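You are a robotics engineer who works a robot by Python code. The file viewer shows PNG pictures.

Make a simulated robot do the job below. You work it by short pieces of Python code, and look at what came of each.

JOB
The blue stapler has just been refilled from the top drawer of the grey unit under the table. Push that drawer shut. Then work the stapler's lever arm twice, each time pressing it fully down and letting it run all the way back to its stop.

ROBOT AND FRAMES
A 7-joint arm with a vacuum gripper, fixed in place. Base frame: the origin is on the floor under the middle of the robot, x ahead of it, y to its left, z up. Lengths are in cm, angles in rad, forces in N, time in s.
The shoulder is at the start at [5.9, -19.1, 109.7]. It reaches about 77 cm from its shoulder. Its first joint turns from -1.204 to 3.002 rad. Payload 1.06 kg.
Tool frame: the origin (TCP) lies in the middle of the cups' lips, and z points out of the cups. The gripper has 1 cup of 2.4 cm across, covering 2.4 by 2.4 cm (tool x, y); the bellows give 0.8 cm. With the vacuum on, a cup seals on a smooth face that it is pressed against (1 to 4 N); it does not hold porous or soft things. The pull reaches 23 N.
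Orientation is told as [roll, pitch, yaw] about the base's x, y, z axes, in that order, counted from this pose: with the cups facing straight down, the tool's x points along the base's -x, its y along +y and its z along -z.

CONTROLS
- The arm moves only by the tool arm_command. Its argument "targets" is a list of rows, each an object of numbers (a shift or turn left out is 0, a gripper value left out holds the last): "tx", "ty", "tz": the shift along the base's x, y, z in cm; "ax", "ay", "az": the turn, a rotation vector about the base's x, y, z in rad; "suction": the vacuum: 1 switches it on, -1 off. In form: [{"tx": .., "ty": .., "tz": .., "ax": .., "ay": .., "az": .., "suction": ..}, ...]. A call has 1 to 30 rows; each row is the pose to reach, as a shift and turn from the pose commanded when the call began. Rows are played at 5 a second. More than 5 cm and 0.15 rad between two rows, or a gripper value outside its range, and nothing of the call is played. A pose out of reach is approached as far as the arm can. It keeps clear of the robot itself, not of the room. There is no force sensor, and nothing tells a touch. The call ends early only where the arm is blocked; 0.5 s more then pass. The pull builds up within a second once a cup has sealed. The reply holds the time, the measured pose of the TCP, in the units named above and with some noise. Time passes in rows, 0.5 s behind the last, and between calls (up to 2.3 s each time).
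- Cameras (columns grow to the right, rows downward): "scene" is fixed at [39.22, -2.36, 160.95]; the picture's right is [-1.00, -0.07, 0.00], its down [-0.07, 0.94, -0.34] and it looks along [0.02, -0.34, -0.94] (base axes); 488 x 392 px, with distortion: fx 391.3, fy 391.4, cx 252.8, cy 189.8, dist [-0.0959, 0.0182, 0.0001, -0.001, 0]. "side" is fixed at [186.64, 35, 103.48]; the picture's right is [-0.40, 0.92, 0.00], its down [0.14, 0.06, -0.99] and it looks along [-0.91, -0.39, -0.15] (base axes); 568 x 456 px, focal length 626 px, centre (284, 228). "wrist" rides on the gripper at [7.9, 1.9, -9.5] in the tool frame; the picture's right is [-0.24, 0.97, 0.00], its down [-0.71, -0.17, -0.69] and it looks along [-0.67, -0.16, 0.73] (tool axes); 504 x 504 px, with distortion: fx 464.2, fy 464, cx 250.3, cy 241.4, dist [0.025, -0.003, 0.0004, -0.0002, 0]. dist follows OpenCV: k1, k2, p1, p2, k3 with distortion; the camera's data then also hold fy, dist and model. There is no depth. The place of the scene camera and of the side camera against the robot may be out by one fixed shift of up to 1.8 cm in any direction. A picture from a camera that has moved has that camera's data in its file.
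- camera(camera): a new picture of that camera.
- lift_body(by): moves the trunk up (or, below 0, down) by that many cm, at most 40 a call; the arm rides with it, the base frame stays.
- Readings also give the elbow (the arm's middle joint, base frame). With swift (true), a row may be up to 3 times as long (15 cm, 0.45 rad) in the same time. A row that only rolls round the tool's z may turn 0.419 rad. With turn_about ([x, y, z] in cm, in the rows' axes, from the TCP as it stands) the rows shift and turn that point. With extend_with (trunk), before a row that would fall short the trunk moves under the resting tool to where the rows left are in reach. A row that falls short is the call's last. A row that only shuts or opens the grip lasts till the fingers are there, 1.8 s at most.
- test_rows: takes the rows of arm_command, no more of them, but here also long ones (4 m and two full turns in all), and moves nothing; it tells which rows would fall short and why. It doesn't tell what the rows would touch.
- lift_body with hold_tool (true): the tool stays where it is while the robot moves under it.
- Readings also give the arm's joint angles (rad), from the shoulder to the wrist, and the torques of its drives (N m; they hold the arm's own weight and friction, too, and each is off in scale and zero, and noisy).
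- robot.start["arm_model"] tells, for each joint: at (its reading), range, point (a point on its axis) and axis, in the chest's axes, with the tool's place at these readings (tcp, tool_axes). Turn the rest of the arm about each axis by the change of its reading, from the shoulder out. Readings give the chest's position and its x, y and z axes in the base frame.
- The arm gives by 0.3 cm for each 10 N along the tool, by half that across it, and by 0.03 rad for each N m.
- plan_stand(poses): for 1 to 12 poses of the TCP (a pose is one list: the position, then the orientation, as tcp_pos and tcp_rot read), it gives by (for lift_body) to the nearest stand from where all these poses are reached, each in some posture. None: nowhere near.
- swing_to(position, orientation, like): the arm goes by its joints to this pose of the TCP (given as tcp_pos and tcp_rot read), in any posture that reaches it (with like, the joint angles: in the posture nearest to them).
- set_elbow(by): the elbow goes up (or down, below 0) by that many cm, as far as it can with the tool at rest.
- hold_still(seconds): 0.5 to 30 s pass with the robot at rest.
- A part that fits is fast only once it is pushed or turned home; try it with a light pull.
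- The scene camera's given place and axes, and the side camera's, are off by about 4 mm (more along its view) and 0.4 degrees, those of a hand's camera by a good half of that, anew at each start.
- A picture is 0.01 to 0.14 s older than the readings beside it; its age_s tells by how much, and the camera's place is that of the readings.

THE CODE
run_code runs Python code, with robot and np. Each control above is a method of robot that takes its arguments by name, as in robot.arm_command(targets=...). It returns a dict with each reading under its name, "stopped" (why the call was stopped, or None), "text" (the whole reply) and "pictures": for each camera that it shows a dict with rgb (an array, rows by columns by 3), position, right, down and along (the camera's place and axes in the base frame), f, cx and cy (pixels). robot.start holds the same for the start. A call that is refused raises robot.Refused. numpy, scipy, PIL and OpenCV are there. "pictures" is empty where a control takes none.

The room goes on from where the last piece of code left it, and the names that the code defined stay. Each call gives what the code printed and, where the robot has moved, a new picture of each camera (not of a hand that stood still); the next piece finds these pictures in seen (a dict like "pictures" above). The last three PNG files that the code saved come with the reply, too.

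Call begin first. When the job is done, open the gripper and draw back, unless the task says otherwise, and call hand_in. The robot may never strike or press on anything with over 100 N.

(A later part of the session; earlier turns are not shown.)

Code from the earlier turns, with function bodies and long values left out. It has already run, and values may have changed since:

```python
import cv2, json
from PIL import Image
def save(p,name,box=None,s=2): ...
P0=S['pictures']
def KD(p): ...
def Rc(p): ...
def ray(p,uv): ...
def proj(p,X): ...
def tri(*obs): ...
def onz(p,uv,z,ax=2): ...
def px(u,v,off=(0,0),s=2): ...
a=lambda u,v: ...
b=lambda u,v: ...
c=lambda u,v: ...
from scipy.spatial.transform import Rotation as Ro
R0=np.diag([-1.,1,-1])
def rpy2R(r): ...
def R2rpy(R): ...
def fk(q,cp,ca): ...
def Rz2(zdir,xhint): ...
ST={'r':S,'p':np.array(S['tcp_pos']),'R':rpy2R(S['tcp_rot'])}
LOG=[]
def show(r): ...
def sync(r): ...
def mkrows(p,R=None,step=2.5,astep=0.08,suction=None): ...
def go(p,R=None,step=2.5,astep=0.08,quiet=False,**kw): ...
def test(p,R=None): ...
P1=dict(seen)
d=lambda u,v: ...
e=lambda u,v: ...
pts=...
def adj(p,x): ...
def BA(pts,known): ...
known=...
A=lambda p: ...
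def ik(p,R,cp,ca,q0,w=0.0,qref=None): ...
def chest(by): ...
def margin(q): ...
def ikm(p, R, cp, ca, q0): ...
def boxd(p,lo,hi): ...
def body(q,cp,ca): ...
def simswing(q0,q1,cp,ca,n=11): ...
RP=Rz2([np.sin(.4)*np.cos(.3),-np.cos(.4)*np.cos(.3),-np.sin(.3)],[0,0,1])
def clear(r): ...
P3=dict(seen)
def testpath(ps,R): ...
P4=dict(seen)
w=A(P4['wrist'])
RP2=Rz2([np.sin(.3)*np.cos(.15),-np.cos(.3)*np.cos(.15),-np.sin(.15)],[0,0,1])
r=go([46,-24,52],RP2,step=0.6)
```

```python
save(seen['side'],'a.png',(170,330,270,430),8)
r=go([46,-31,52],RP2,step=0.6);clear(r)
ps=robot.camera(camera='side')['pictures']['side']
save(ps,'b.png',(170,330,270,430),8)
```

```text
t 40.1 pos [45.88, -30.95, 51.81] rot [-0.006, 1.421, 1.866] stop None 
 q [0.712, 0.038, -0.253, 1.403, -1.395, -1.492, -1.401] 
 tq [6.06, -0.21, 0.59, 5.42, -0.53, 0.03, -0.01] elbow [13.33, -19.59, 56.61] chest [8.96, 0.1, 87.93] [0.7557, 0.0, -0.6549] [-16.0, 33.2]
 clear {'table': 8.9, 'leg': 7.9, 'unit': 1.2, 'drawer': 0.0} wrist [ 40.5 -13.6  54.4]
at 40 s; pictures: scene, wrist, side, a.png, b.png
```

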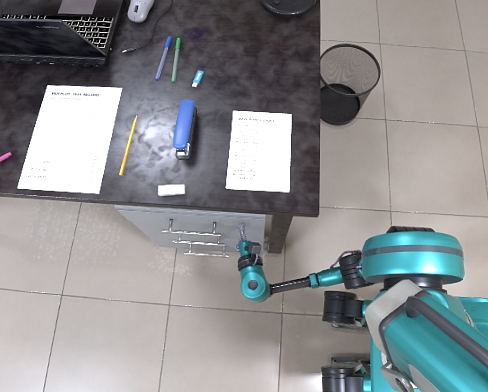

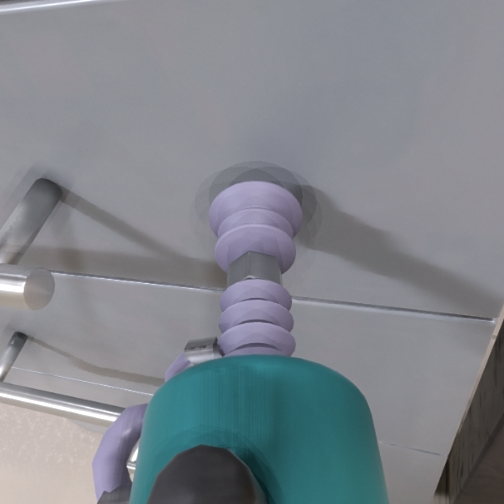

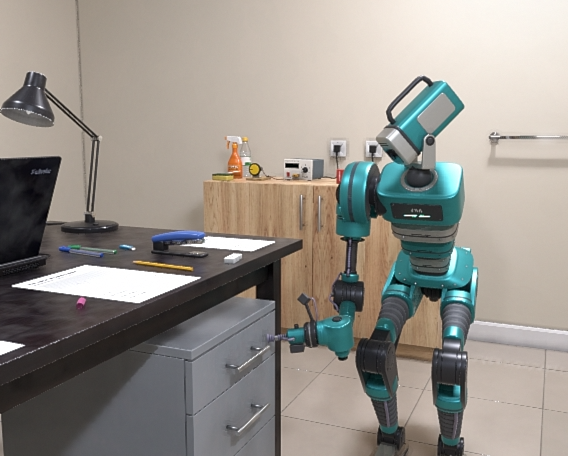

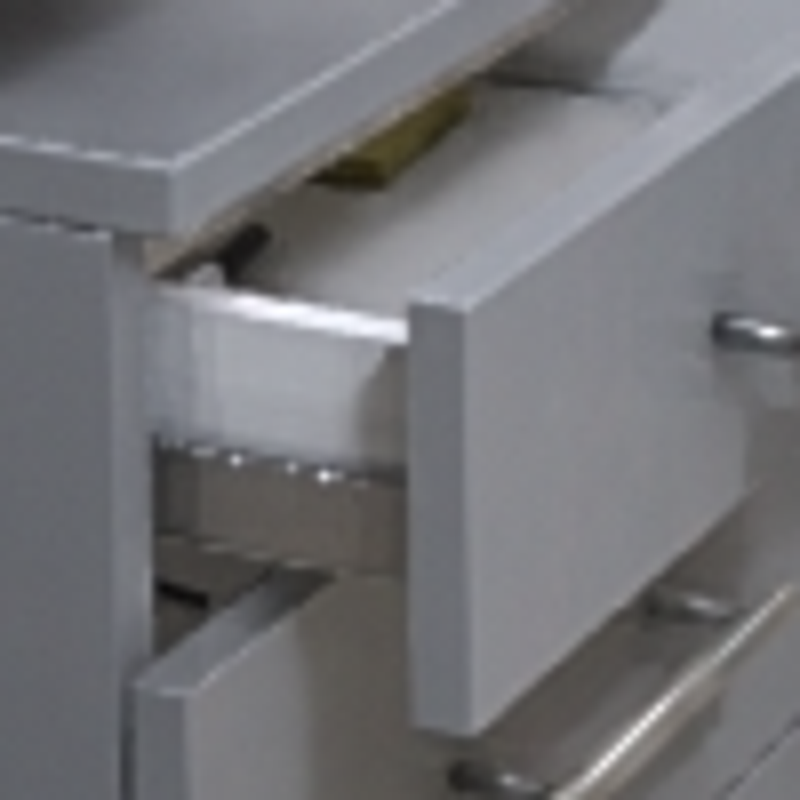

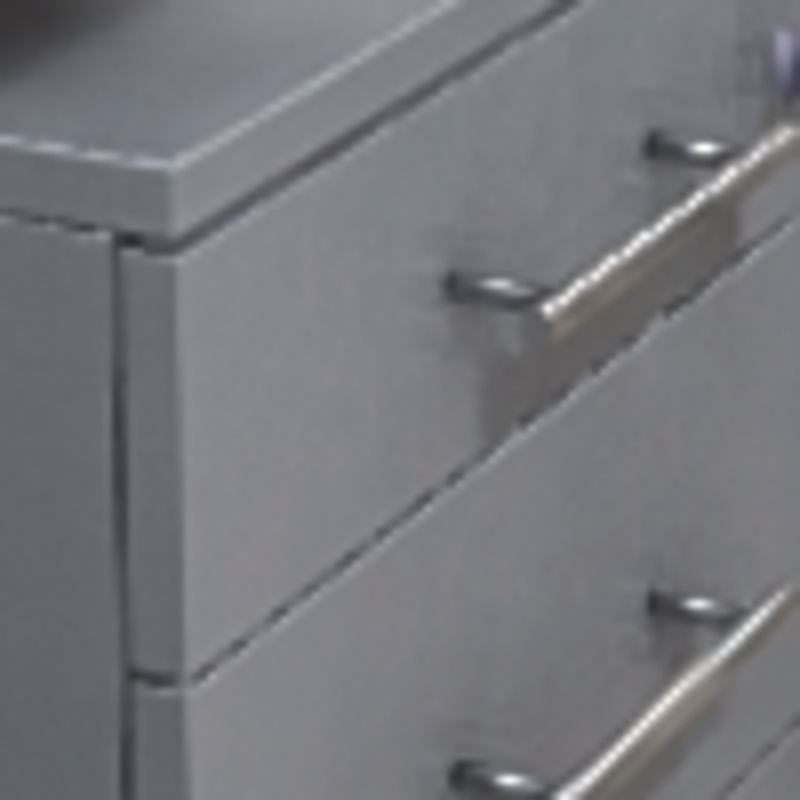

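```python
r=go([46,-32.4,52],RP2,step=0.3)
pw=robot.camera(camera='wrist')['pictures']['wrist'];save(pw,'a.png',None,1.5)
r=go([45,-18,54],RP,step=1.5);clear(r)
ps2=robot.camera(camera='side')['pictures']['side']
save(ps2,'b.png',(170,330,270,430),8)
```

```text
t 41.4 pos [46.05, -32.26, 51.76] rot [-0.004, 1.419, 1.868] stop None 
 q [0.709, 0.059, -0.237, 1.41, -1.377, -1.471, -1.403] 
 tq [6.04, 1.5, 2.34, 5.45, -0.54, -0.46, 0.01] elbow [13.1, -20.39, 56.39] chest [8.96, 0.12, 87.92] [0.7557, -0.0001, -0.655] [-16.0, 33.2]
t 43.8 pos [45.11, -18.01, 53.79] rot [-0.001, 1.272, 1.974] stop None 
 q [0.682, -0.19, -0.419, 1.485, -1.456, -1.583, -1.531] 
 tq [5.57, -4.26, -0.92, 5.29, -0.73, 0.05, 0.06] elbow [12.28, -12.48, 57.16] chest [8.96, 0.1, 87.92] [0.7557, 0.0, -0.655] [-16.0, 33.2]
 clear {'table': 17.1, 'leg': 15.8, 'unit': 14.2, 'drawer': 0.0} wrist [38.1 -1.7 59. ]
at 44 s; pictures: scene, wrist, side, a.png, b.png
```

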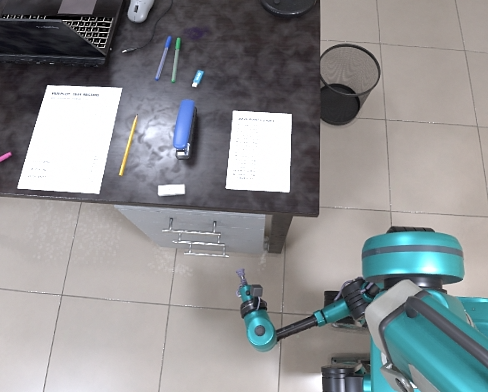

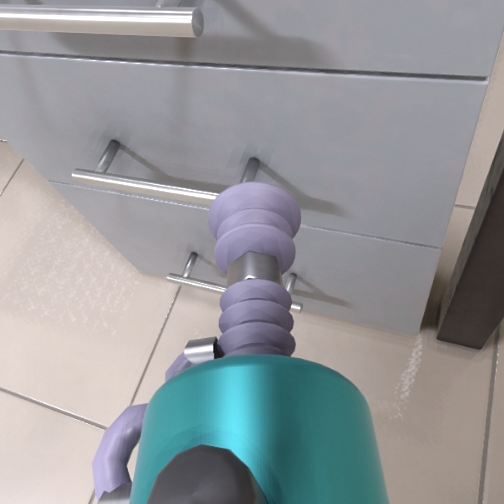

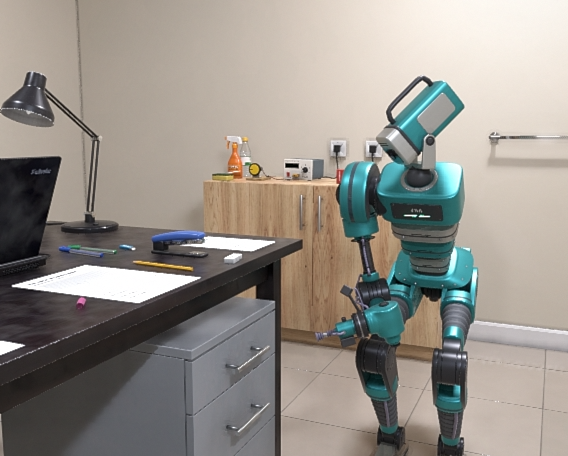

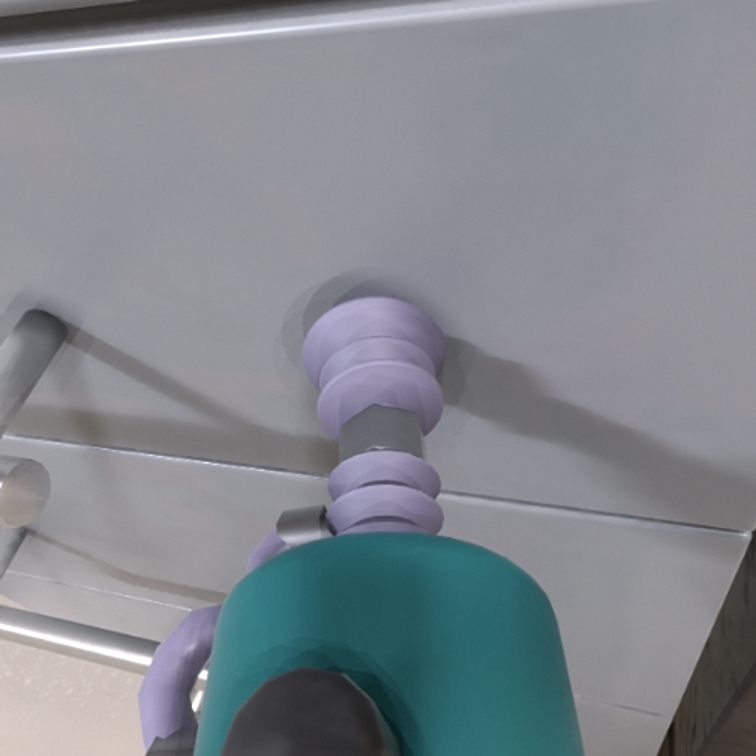

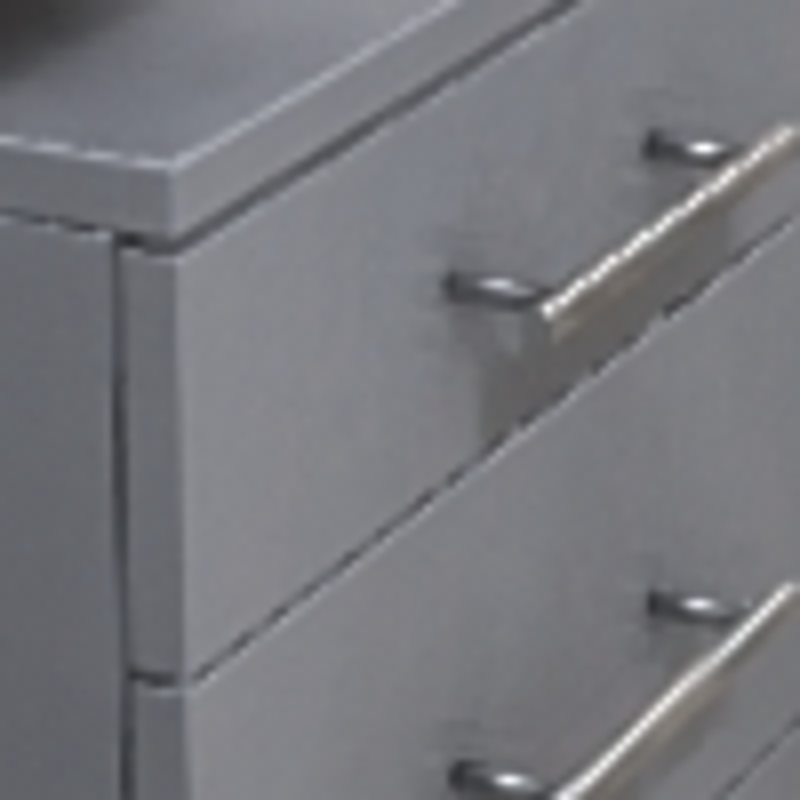

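```python
r=go([45,-16,62],RP,step=2);clear(r)
r=robot.lift_body(by=30);sync(r);show(r);clear(r)
save(P0['side'],'a.png',(140,220,220,270),12)
save(P1['wrist'],'b.png',(0,200,200,330),5)
save(P0['scene'],'c.png',(160,90,210,170),12)
```

```text
t 45.2 pos [45.0, -15.96, 61.7] rot [-0.003, 1.272, 1.974] stop None 
 q [0.737, -0.257, -0.475, 1.67, -1.51, -1.674, -1.784] 
 tq [6.77, -5.29, -1.1, 4.62, -0.75, 0.16, 0.07] elbow [13.82, -10.24, 58.1] chest [8.96, 0.1, 87.94] [0.7558, 0.0, -0.6548] [-16.0, 33.2]
 clear {'table': 14.6, 'leg': 17.6, 'unit': 16.2, 'drawer': 4.5} wrist [38.   0.2 67.1]
t 49.5 pos [44.94, -16.05, 91.66] rot [0.001, 1.266, 1.974] stop None 
 q [0.511, -0.323, -0.325, 1.374, -1.485, -1.581, -1.71] 
 tq [9.56, -5.64, -1.06, 4.9, -0.66, 0.14, 0.05] elbow [12.15, -8.66, 90.61] chest [1.2, 0.02, 117.82] [0.9632, 0.0, -0.2689] [-46.0, 3.2]
 clear {'table': 21.1, 'leg': 27.8, 'unit': 35.4, 'drawer': 34.4} wrist [38.2  0.1 97. ]
at 49 s; pictures: scene, wrist, side, a.png, b.png, c.png
```

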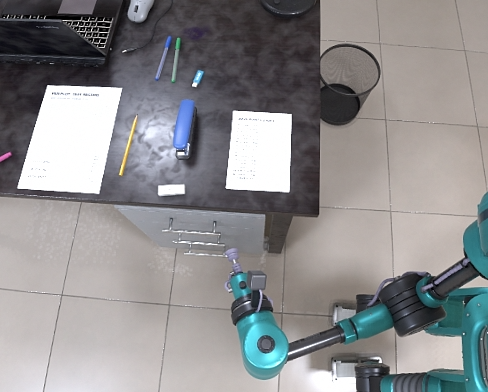

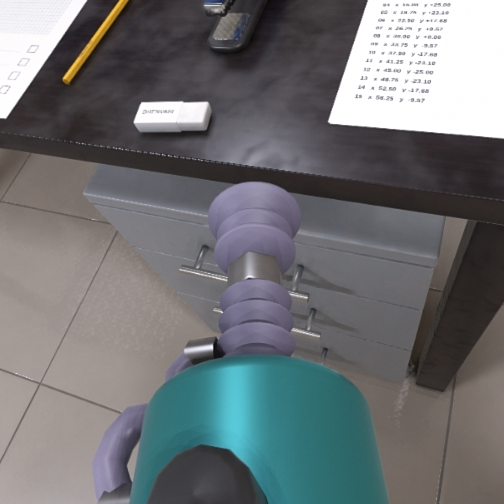

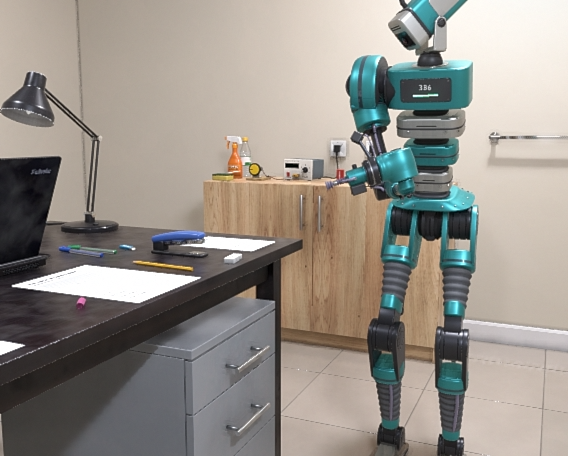

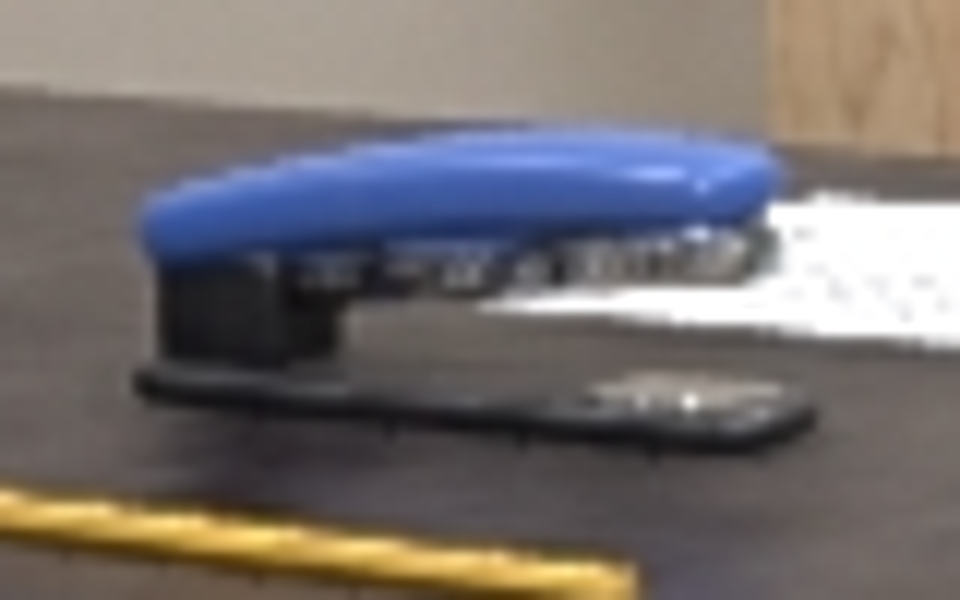

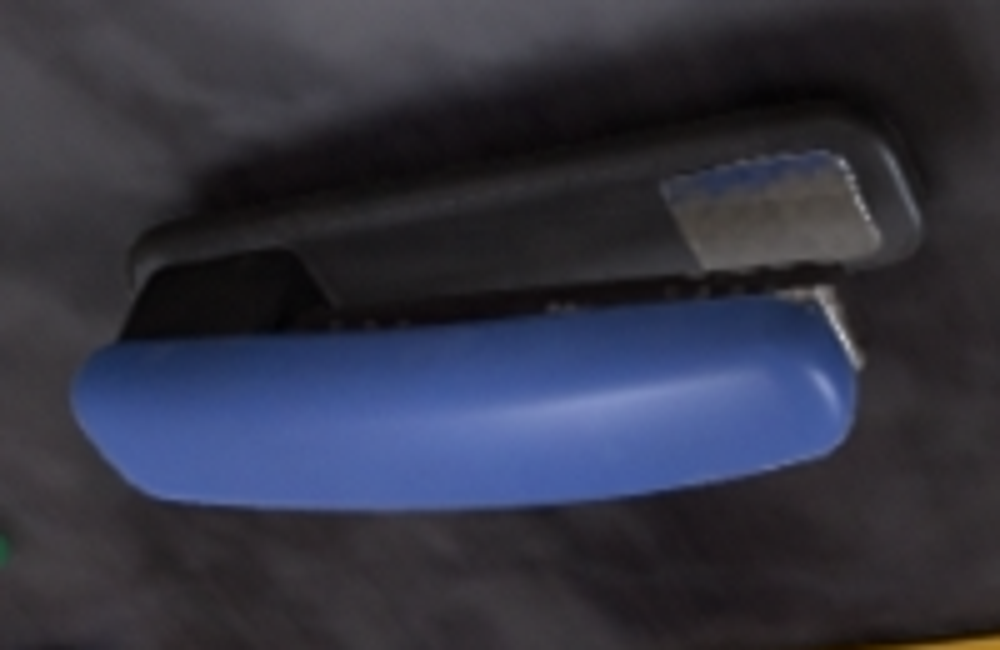

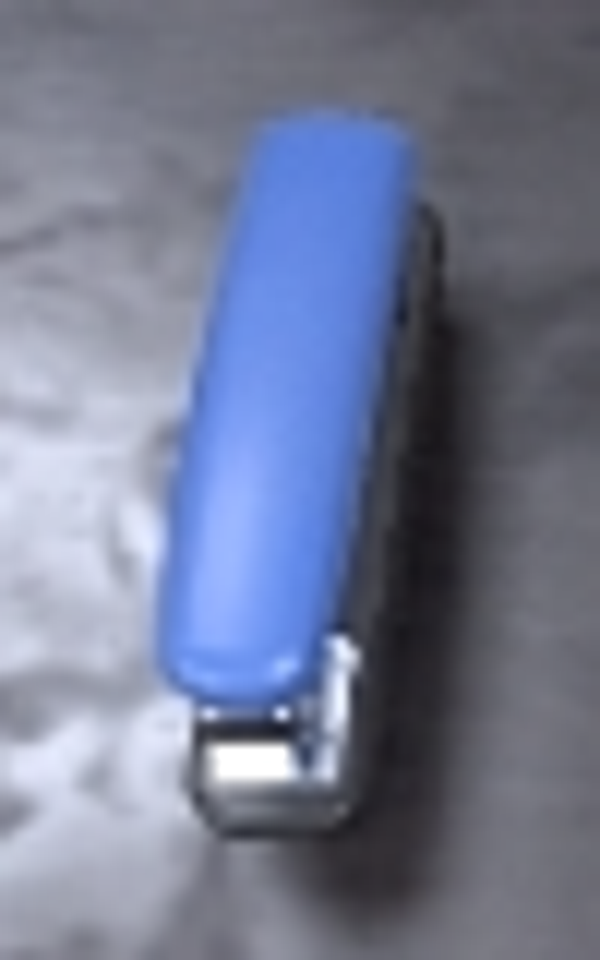

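```python
R1=Rz2([0.5,-0.8,-0.25],[0,0,1])
test([56,-31,100],R1)
r=go([56,-31,100],R1);clear(r)
```

```text
every row is in reach
t 51.7 pos [56.12, -30.77, 100.13] rot [-0.013, 1.318, 2.118] stop None 
 q [0.82, 0.017, -0.22, 1.349, -1.077, -1.342, -1.972] 
 tq [12.84, 0.01, 0.86, 5.33, -0.6, 0.35, -0.01] elbow [21.08, -19.17, 93.42] chest [0.99, 0.13, 118.14] [0.9654, 0.0, -0.2608] [-46.0, 3.2]
 clear {'table': 21.8, 'leg': 28.3, 'unit': 40.1, 'drawer': 40.4} wrist [ 46.7 -15.7 104.8]
at 52 s; pictures: scene, wrist, side
```

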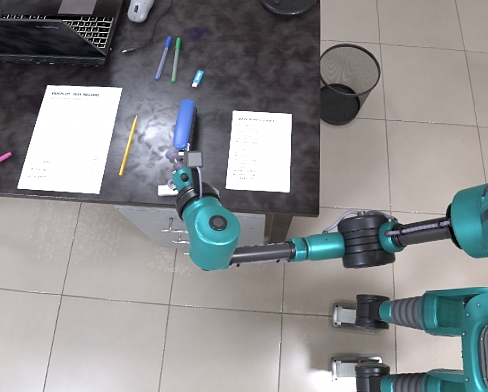

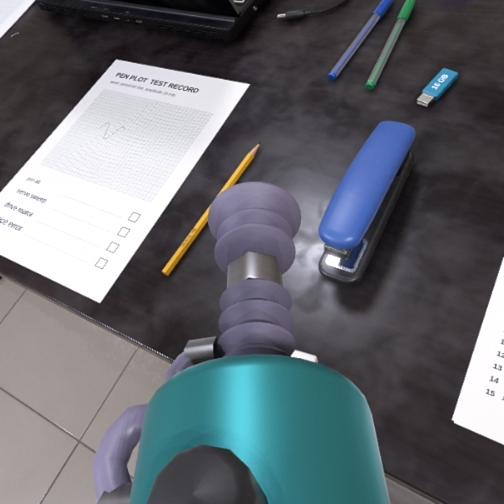

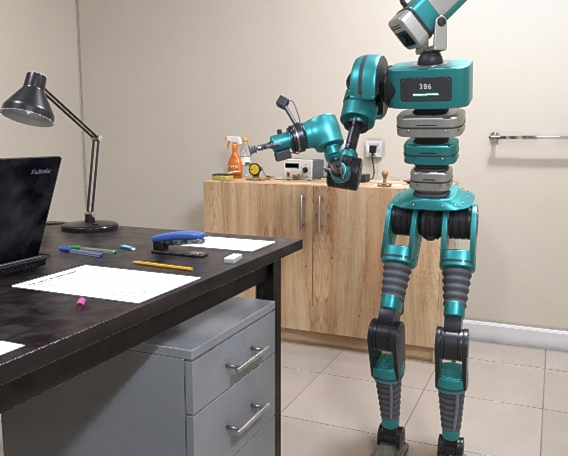

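```python
P5=dict(seen)
save(P5['wrist'],'a.png',(290,100,450,300),5)
CH=np.array([[l['chest position'][2],l['chest position'][0],np.arctan2(-l['chest axes'][0][2],l['chest axes'][0][0])] for l in LOG]);CH=CH[np.argsort(CH[:,0])]
def chestz(z):
    x=np.interp(z,CH[:,0],CH[:,1]);pit=np.interp(z,CH[:,0],CH[:,2])
    return [x,0,z],[[np.cos(pit),0,-np.sin(pit)],[0,1,0],[np.sin(pit),0,np.cos(pit)]]
for cz in (98,93,88):
    cp,ca=chestz(cz);print(cz,cp)
    for z in (84,77):
        q,er=ikm(np.array([60,-43,z]),R0,cp,ca,np.array([2.3,0.6,-1.7,0.7,1.5,-1.5,0.5]));print('  ',z,q.round(2),round(er,2),fk(q,cp,ca)[2][3].round(0))
```

```text
98 [np.float64(6.579338014042126), 0, 98]
   84 [ 2.47  0.76 -1.97  0.94  1.85 -1.54  0.13] 0.0 [ 31. -38. 102.]
   77 [ 2.33  0.78 -1.94  0.97  1.81 -1.41  0.15] 0.0 [ 31. -38.  99.]
93 [np.float64(7.787963891675025), 0, 93]
   84 [ 2.58  0.8  -1.85  0.98  1.78 -1.68  0.16] 0.0 [ 31. -39.  99.]
   77 [ 2.46  0.85 -1.86  1.08  1.76 -1.53  0.2 ] 0.0 [ 31. -40.  96.]
88 [np.float64(8.963529411764707), 0, 88]
   84 [ 2.68  0.79 -1.75  0.96  1.74 -1.81  0.16] 0.0 [ 32. -39.  95.]
   77 [ 2.55  0.89 -1.74  1.12  1.71 -1.68  0.23] 0.0 [ 31. -41.  92.]
at 52 s; pictures: a.png
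```

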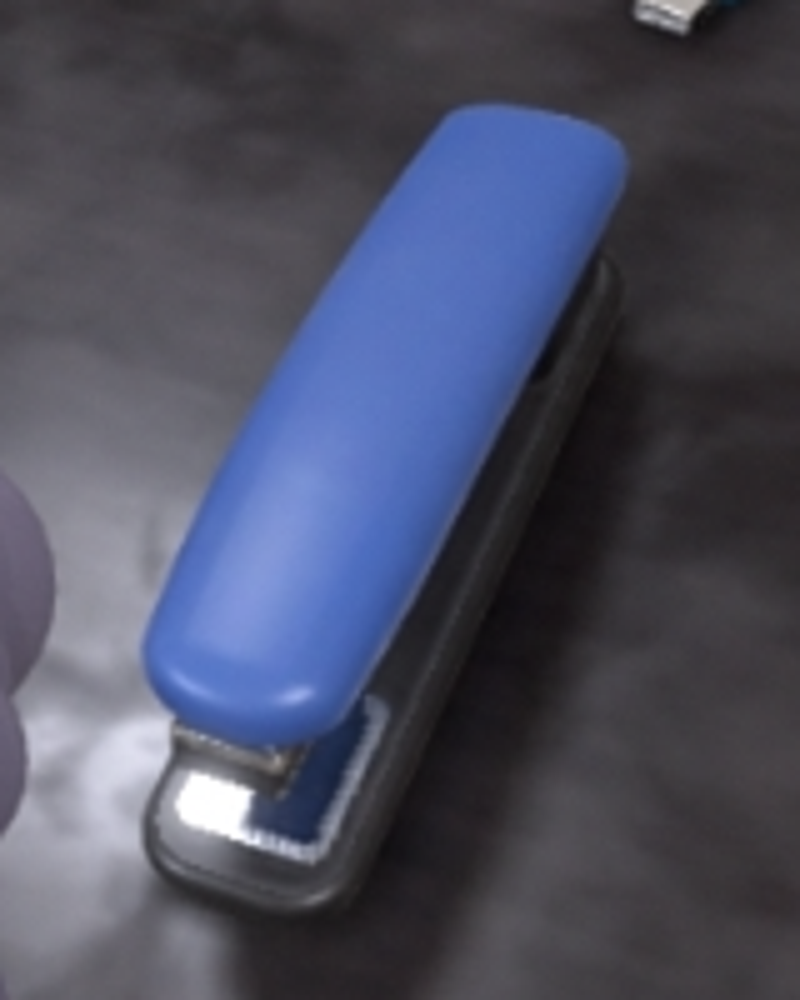

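```python
r=robot.set_elbow(by=24);sync(r);show(r);clear(r)
test([48,-38,98],R0)
```

```text
t 54.3 pos [56.15, -30.8, 100.1] rot [-0.015, 1.318, 2.12] stop None 
 q [1.81, 0.648, -2.124, 1.648, 0.4, -1.806, -0.885] 
 tq [14.3, 0.08, 5.62, -0.49, -0.57, -0.25, -0.03] elbow [28.11, -35.26, 115.59] chest [1.03, 0.11, 118.11] [0.9651, 0.0, -0.262] [-46.0, 3.2]
 clear {'table': 25.2, 'leg': 35.3, 'unit': 40.3, 'drawer': 43.0} wrist [ 46.8 -15.7 104.8]
every row is in reach
at 54 s; pictures: scene, wrist, side
```

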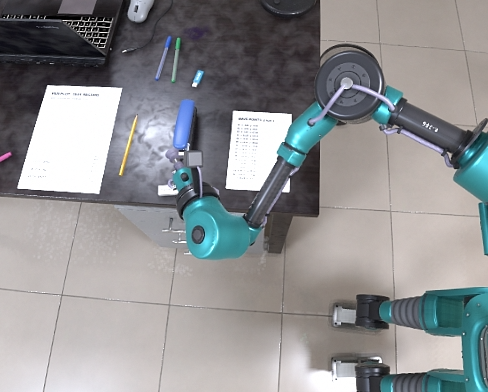

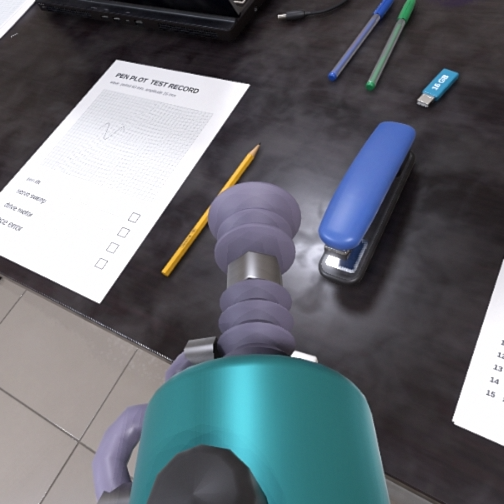

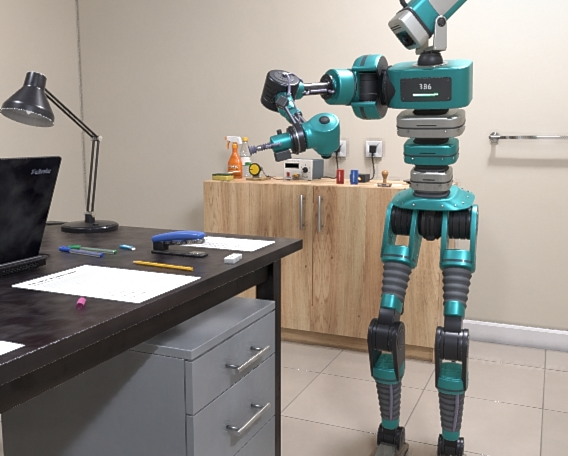

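```python
rows=mkrows([48,-36,96],R0,2.5,0.1);print(len(rows))
r=go([48,-36,96],R0,astep=0.1);clear(r)
if not r['stopped']:
    r=robot.lift_body(by=-20,hold_tool=True);sync(r);show(r);clear(r)
```

```text
24
t 59.4 pos [47.97, -36.07, 95.95] rot [0.002, -0.003, 0.004] stop None 
 q [1.702, 1.066, -1.487, 1.655, 1.503, -1.538, 0.583] 
 tq [12.24, 0.97, 6.25, 0.21, -0.57, 0.08, 0.03] elbow [19.92, -44.07, 115.4] chest [1.02, -0.0, 117.96] [0.9646, 0.0, -0.2637] [-46.0, 3.2]
 clear {'table': 21.1, 'leg': 27.9, 'unit': 36.1, 'drawer': 39.1} wrist [ 48.  -36.1 114.4]
t 63.5 pos [47.97, -36.12, 95.98] rot [0.002, -0.001, 0.006] stop None 
 q [2.246, 1.119, -1.183, 1.765, 1.71, -2.019, 0.681] 
 tq [11.58, -1.28, 5.78, -0.26, -0.48, -0.03, 0.02] elbow [23.18, -45.11, 101.99] chest [5.98, -0.04, 100.47] [0.8326, 0.0, -0.5539] [-28.7, 20.6]
 clear {'table': 21.0, 'leg': 27.8, 'unit': 36.0, 'drawer': 39.0} wrist [ 47.9 -36.2 114.3]
at 64 s; pictures: scene, wrist, side
```

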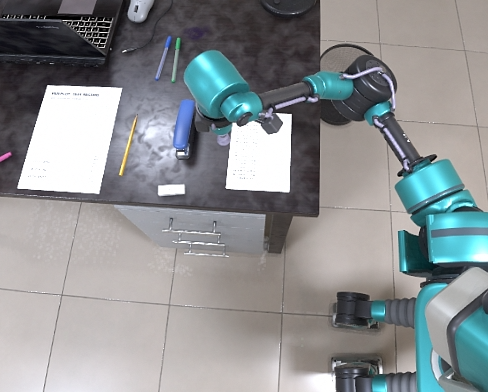

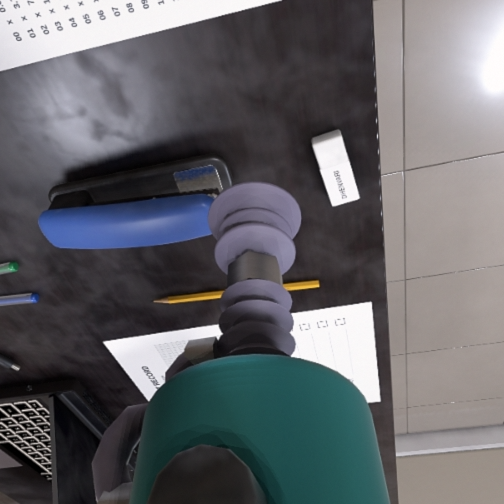

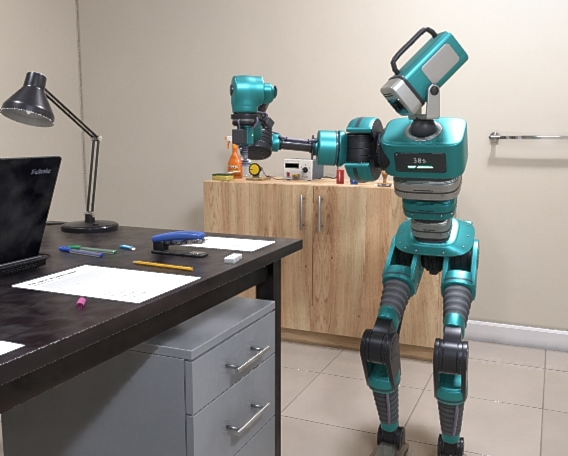

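```python
P6=dict(seen)
testpath([[52,-37,86],[60,-38,86],[60,-43,84],[60,-43,76]],R0)
r=go([52,-37,86],R0);clear(r)
P7={'wrist':robot.camera(camera='wrist')['pictures']['wrist']};save(P7['wrist'],'a.png',None,2)
r=go([60,-39,86],R0);clear(r)
P8={k:robot.camera(camera=k)['pictures'][k] for k in('wrist','side','scene')};save(P8['wrist'],'b.png',None,2)
```

```text
every row is in reach
t 65.0 pos [51.98, -37.12, 86.19] rot [0.002, 0.004, -0.002] stop None 
 q [2.082, 1.08, -1.325, 1.655, 1.557, -1.758, 0.572] 
 tq [12.16, 0.77, 6.03, 0.51, -0.57, 0.11, 0.09] elbow [24.25, -44.44, 99.62] chest [5.75, 0.04, 100.99] [0.8357, 0.0, -0.5492] [-28.7, 20.6]
 clear {'table': 11.2, 'leg': 21.3, 'unit': 26.2, 'drawer': 29.4} wrist [ 51.9 -37.1 104.5]
t 66.2 pos [60.12, -39.18, 86.21] rot [0.003, 0.004, -0.002] stop None 
 q [2.128, 0.763, -1.339, 1.04, 1.45, -1.749, 0.271] 
 tq [14.98, 0.05, 4.56, 1.06, -0.62, 0.11, 0.05] elbow [31.55, -38.11, 100.04] chest [5.74, 0.02, 100.99] [0.8357, 0.0001, -0.5492] [-29.3, 20.0]
 clear {'table': 11.2, 'leg': 27.2, 'unit': 26.2, 'drawer': 29.9} wrist [ 60.  -39.3 104.5]
at 66 s; pictures: scene, wrist, side, a.png, b.png
```

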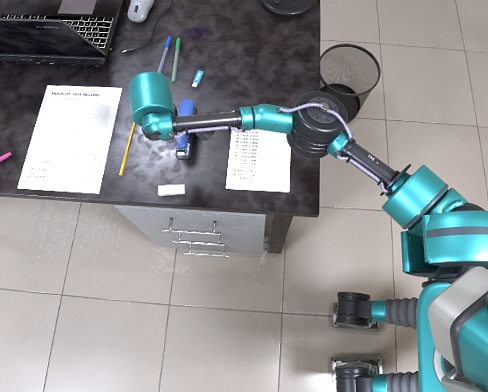

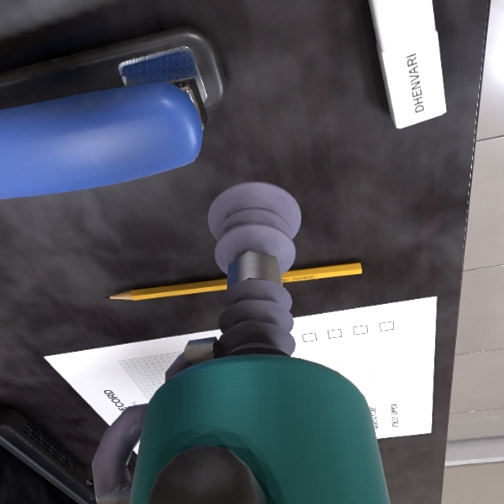

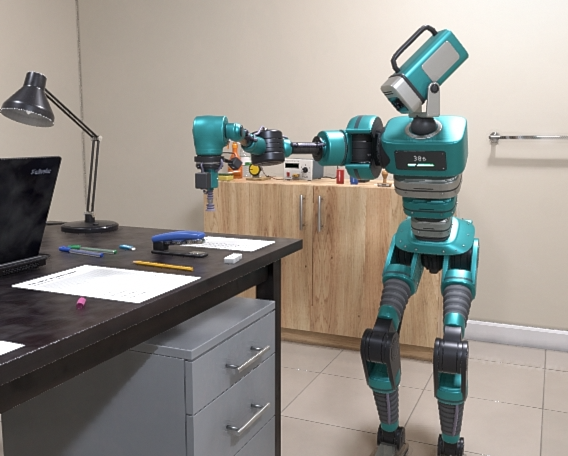

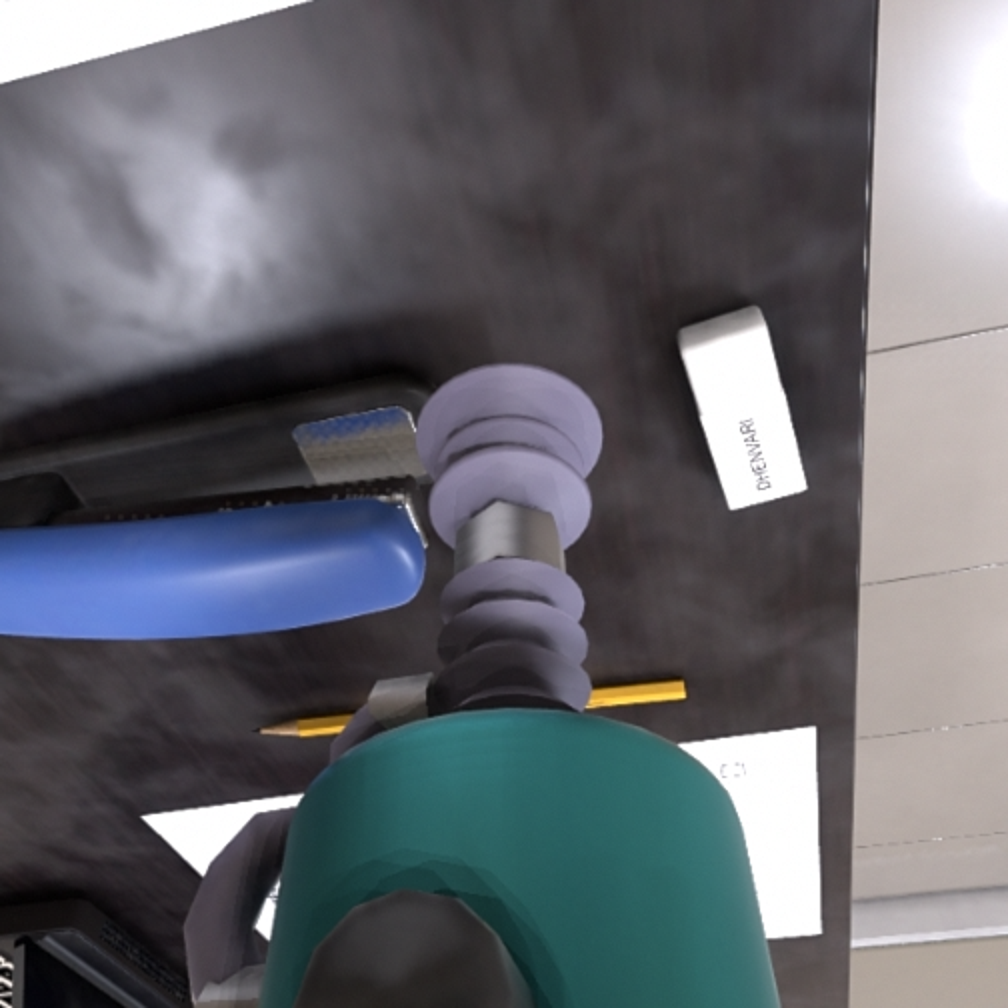

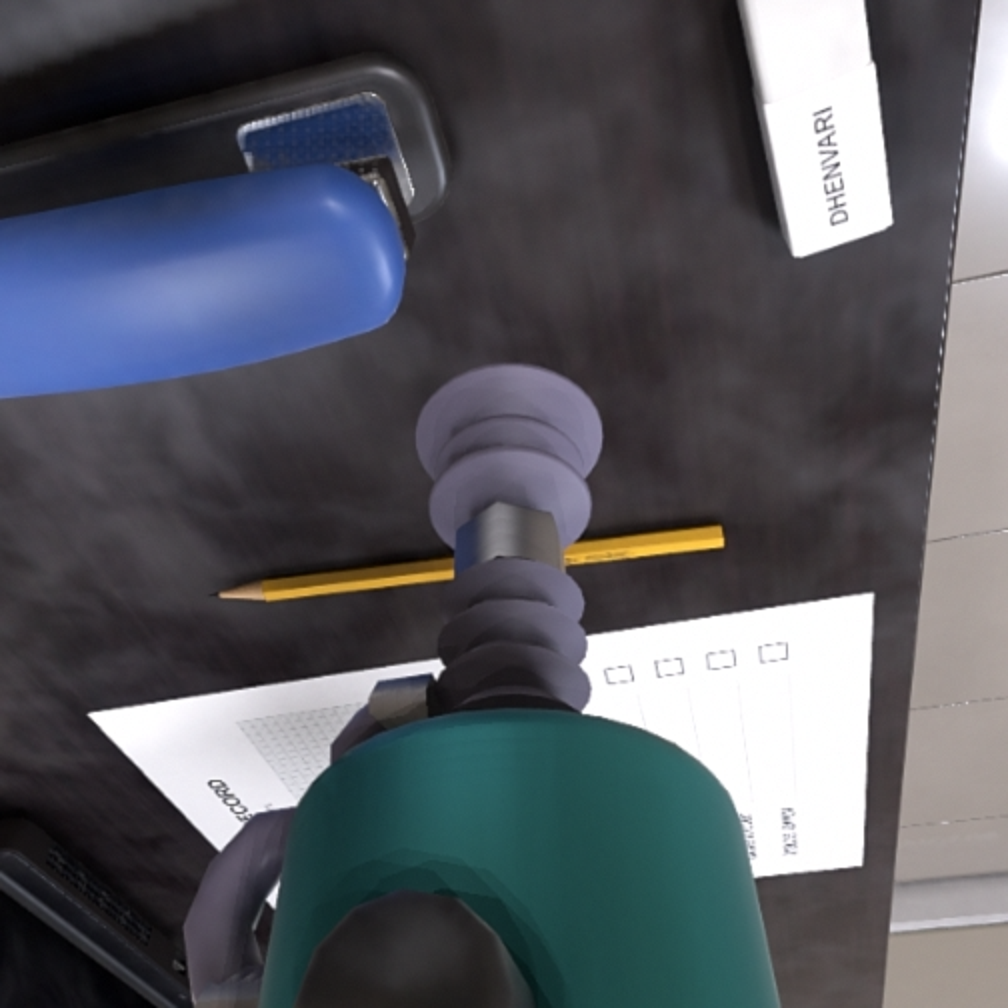

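```python
f5=lambda u,v:(P5['wrist'],(u,v));f7=lambda u,v:(P7['wrist'],px(u,v));f8=lambda u,v:(P8['wrist'],px(u,v))
pts['paper2 near-front']+=[f5(100,302),f7(815,727),f8(873,593)]
pts['paper2 near-back']+=[f5(249,84),f7(141,816),f8(88,713)]
pts['pencil end']+=[f5(165,273),f7(686,689),f8(723,536)]
pts['paper2 far-front']=[f7(821,934),f8(862,865),(P0['scene'],(18,188.5))]
pts['paper far-front']+=[f5(453,420.5)]
CX=BA(pts,known)
def blue(p):
    im=p['rgb'].astype(float);return ((im[...,2]-im[...,0]>28)&(im[...,2]-im[...,1]>18)&(im[...,1]>im[...,0]+4))
views=[P0['scene'],P0['side'],P1['wrist'],P5['wrist'],P6['wrist'],P7['wrist'],P8['wrist']]
gx,gy,gz=np.meshgrid(np.arange(56,64,.1),np.arange(-58,-38,.1),np.arange(77,83,.1),indexing='ij')
G=np.c_[gx.ravel(),gy.ravel(),gz.ravel()]
def fproj(p,X):
    c=(X-p['position'])@Rc(p).T;n=c[:,:2]/c[:,2:];K,D=KD(p);r2=(n**2).sum(1,keepdims=True)
    return n*(1+D[0]*r2+D[1]*r2**2)*[K[0,0],K[1,1]]+[K[0,2],K[1,2]]
ok=np.ones(len(G),bool)
for i,p in enumerate(views):
    m=blue(p).astype(np.uint8);m=cv2.morphologyEx(m,cv2.MORPH_CLOSE,np.ones((3,3)))
    if p['cx']==250.3: m[180:,207:302]=1
    uv=np.round(fproj(A(p),G)).astype(int);ins=(uv[:,0]>=0)&(uv[:,1]>=0)&(uv[:,0]<m.shape[1])&(uv[:,1]<m.shape[0])
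    v=np.ones(len(G),bool);v[ins]=m[uv[ins,1],uv[ins,0]]>0;ok&=v
H=G[ok]
for y in np.arange(-56,-40,.7):
    h=H[abs(H[:,1]-y)<.06]
    if len(h): print(round(y,1),'x',h[:,0].min().round(1),h[:,0].max().round(1),'mid',((h[:,0].min()+h[:,0].max())/2).round(2),'z',h[:,2].min().round(1),h[:,2].max().round(1))
print(H[:,1].min(),H[:,1].max())
print('anvil rear near',tri((A(P7['wrist']),px(292,432)),(A(P8['wrist']),px(237,130)),(A(P1['wrist']),px(660,182,(0,200),5))))
print('anvil front near',tri((A(P7['wrist']),px(406,407)),(A(P8['wrist']),px(378,92)),(A(P5['wrist']),px(318,862,(290,100),5))))
print('mag bottom front near',tri((A(P7['wrist']),px(412,477)),(A(P8['wrist']),px(387,155)),(A(P5['wrist']),px(282,796,(290,100),5))))
```

```text
[ 0.677 -0.524  0.55   0.082 -0.102  0.064 -0.001  0.004 -0.003 -0.011
  0.042 -0.004 -0.002 -0.002 -0.004 -0.217  0.053 -0.003 -0.003 -0.005
  0.001]
front top far [ 80.97 -17.22  57.07] [0.7, 0.4, 0.4, 0.5]
front top near [ 39.37 -17.27  57.16] [0.3, 0.8, 0.2]
table corner [ 26.97 -29.29  74.83] [1.5, 0.4, 0.3]
handle far [ 68.41 -13.41  51.87] [0.9, 0.5, 0.8, 0.5, 0.7]
handle near [ 51.5  -13.35  51.67] [0.8, 0.3, 0.3, 0.3]
paper near-front [ 34.04 -34.21  74.99] [0.5, 0.9, 0.1]
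paper far-front [ 48.78 -34.04  75.05] [1.0, 1.8, 0.3, 0.6]
paper near-back [ 34.16 -55.19  75.05] [0.2, 0.1]
paper far-back [ 49.21 -55.35  74.81] [0.2, 0.1]
unit top near [ 39.23 -32.51  59.94] [1.0, 1.0]
unit top far [ 80.8  -32.45  59.78] [0.2, 0.3, 0.2]
usb [ 59.75 -61.65  75.43] [0.5, 0.3, 0.1]
pencil tip [ 73.35 -52.19  75.52] [0.9, 0.3, 0.1]
pencil end [ 74.49 -35.55  75.39] [0.1, 0.5, 1.1, 0.3, 1.1, 0.3]
paper2 near-front [ 79.08 -30.76  74.93] [0.1, 0.6, 0.6, 0.1, 0.3, 1.5, 0.5]
paper2 near-back [ 79.37 -60.75  74.71] [0.8, 0.6, 0.4, 0.8, 0.5]
orange cap [ 57.36 -26.79  49.64] [0.1, 0.4, 0.3, 0.1]
yellow cap [ 59.72 -25.8   49.62] [0.3, 0.3, 0.2, 0.3]
yellow end [ 73.99 -24.82  49.76] [0.3, 0.6, 0.3, 0.1]
orange end [ 71.55 -29.    49.74] [0.3, 0.3, 0.2]
paper2 far-front [ 99.83 -30.76  74.97] [0.6, 0.5, 0.7]
[ 23.12 -32.47 102.57] [ 0.11034371 -0.04472519]
[ 42.07 -30.    96.77] [0.00196227 0.24250292]
-56.0 x 59.6 60.2 mid 59.9 z 77.7 78.0
-55.3 x 58.8 61.2 mid 60.0 z 77.6 78.9
-54.6 x 58.3 61.9 mid 60.1 z 77.7 79.7
-53.9 x 58.1 62.1 mid 60.1 z 77.7 79.9
-53.2 x 58.1 62.1 mid 60.1 z 77.8 80.0
-52.5 x 57.9 62.2 mid 60.05 z 77.8 80.2
-51.8 x 58.1 62.2 mid 60.15 z 78.0 80.3
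-51.1 x 57.9 62.2 mid 60.05 z 78.2 80.5
-50.4 x 57.9 62.3 mid 60.1 z 78.2 80.6
-49.7 x 58.0 62.3 mid 60.15 z 78.3 80.8
-49.0 x 57.9 62.2 mid 60.05 z 78.3 80.9
-48.3 x 58.0 62.3 mid 60.15 z 78.4 81.0
-47.6 x 58.0 62.3 mid 60.15 z 78.4 81.0
-46.9 x 58.0 62.2 mid 60.1 z 78.6 81.0
-46.2 x 58.0 62.3 mid 60.15 z 78.7 81.1
-45.5 x 58.0 62.3 mid 60.15 z 78.8 81.1
-44.8 x 58.0 62.1 mid 60.05 z 78.8 81.2
-44.1 x 58.0 62.0 mid 60.0 z 78.9 81.2
-43.4 x 58.1 62.0 mid 60.05 z 78.9 81.2
-42.7 x 58.1 61.9 mid 60.0 z 79.1 81.3
-42.0 x 58.4 61.7 mid 60.05 z 79.3 81.1
-41.3 x 59.6 60.7 mid 60.15 z 79.7 81.1
-55.99999999999997 -41.09999999999976
anvil rear near (array([ 58.77, -44.83,  75.92]), [0.06, 0.08, 0.02])
anvil front near (array([ 58.76, -41.61,  75.81]), [0.02, 0.03, 0.03])
mag bottom front near (array([ 59.12, -41.33,  78.3 ]), [0.04, 0.05, 0.01])
at 66 s; pictures: none, as the robot has not moved
```

```python
def pose_s(s):
    f=float(np.clip(s/3.6,0,1))
    return np.array([60.05,-43.45+0.25*f,81.0-s]),Ro.from_rotvec([-0.14*f,0,0]).as_matrix()@R0
r=go([60.05,-43.45,85],R0,step=1.5,quiet=True)
r=go(*pose_s(-0.8),step=0.6)
def snap():
    return {k:robot.camera(camera=k)['pictures'][k] for k in('wrist','side')}
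REC=[]
def rec(r,tag):
    p=snap();REC.append((tag,r,p,ST['p'].copy()));return p
def montage(recs,name):
    ims=[]
    for tag,r,p,c in recs:
        s=cv2.resize(np.ascontiguousarray(p['side']['rgb'][212:266,145:215]),None,fx=7,fy=7,interpolation=cv2.INTER_CUBIC)
        w=cv2.resize(np.ascontiguousarray(p['wrist']['rgb'][20:320,0:389]),(490,378),interpolation=cv2.INTER_CUBIC)
        im=np.vstack([s,w]);cv2.putText(im,tag,(5,25),0,0.8,(255,0,0),2);ims.append(im)
    Image.fromarray(np.hstack(ims)).save(name)
rec(r,'hover');montage(REC,'a.png')
```

```text
t 69.0 pos [59.92, -43.38, 81.95] rot [0.002, 0.002, -0.002] stop None 
 q [2.056, 0.75, -1.332, 0.871, 1.408, -1.658, 0.108] 
 tq [15.6, 0.79, 4.02, 1.23, -0.59, 0.01, 0.05] elbow [31.43, -37.99, 98.03] chest [5.76, 0.04, 100.99] [0.8356, 0.0, -0.5493] [-29.3, 20.0]
at 69 s; pictures: scene, wrist, side, a.png
```

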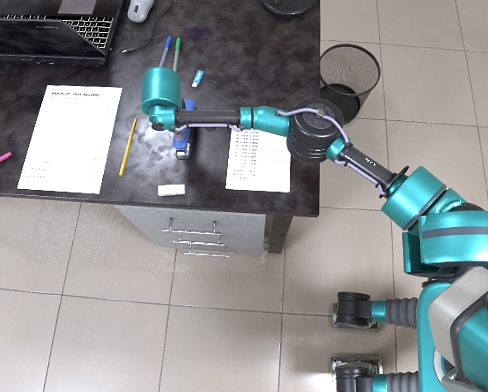

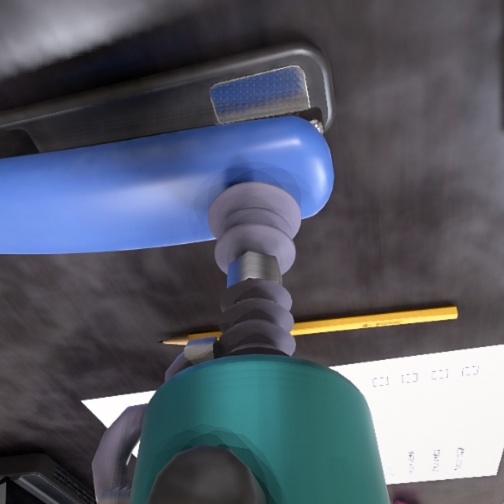

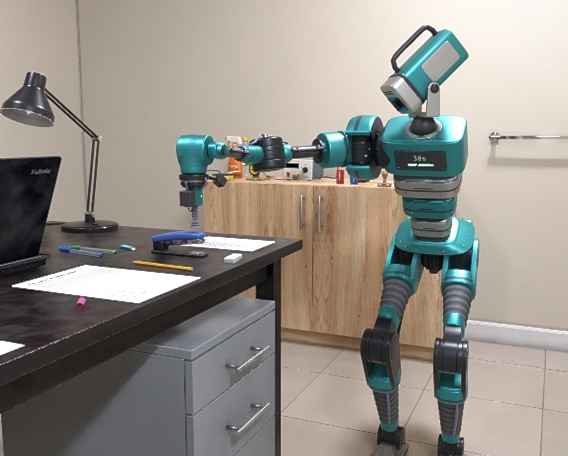

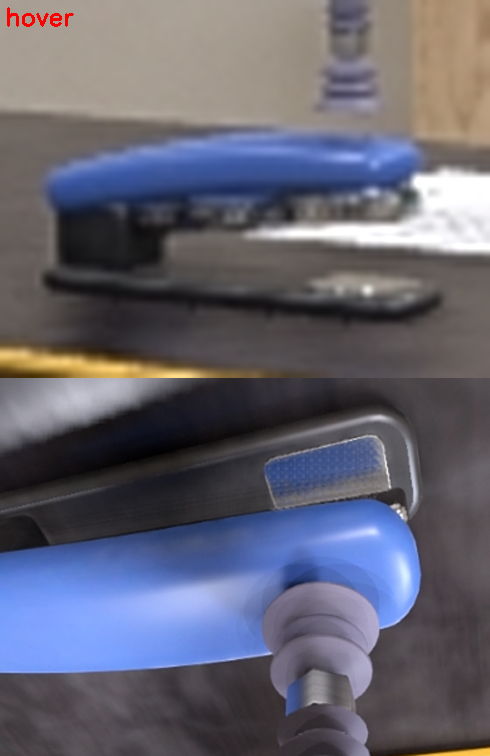

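```python
def force(r,r0):
    q=np.array(r['joint angles']);cp,ca=r['chest position'],r['chest axes']
    t=fk(q,cp,ca)[0];J=np.array([(fk(q+1e-4*np.eye(7)[i],cp,ca)[0]-t)/1e-4/100 for i in range(7)])
    return np.linalg.lstsq(J,np.array(r['joint torques'])-np.array(r0['joint torques']),rcond=None)[0].round(1)
rH=r
def press_to(s,tag=None,step=0.35):
    r=go(*pose_s(s),step=step,quiet=True)
    print('s',s,'cmd',ST['p'].round(2),'meas',r['tcp_pos'],r['tcp_rot'],'F',force(r,rH),'chest z',r['chest position'][2],r['stopped'])
    rec(r,tag or 's=%.1f'%s);return r
for s in (1,2,3):
    r=press_to(s)
    if r['stopped']: break
montage(REC[-3:],'a.png')
```

```text
s 1 cmd [ 60.05 -43.38  80.  ] meas [60.06, -43.3, 80.21] [-0.037, -0.001, -0.003] F [ 1.1 -1.5 -2.9] chest z 100.98 None
s 2 cmd [ 60.05 -43.31  79.  ] meas [60.03, -43.26, 79.23] [-0.078, 0.003, -0.001] F [ 0.8 -3.1 -5. ] chest z 100.98 None
s 3 cmd [ 60.05 -43.24  78.  ] meas [60.04, -43.24, 78.44] [-0.115, 0.0, -0.002] F [ 1.5 -2.8 -6.3] chest z 100.98 None
at 73 s; pictures: scene, wrist, side, a.png
```

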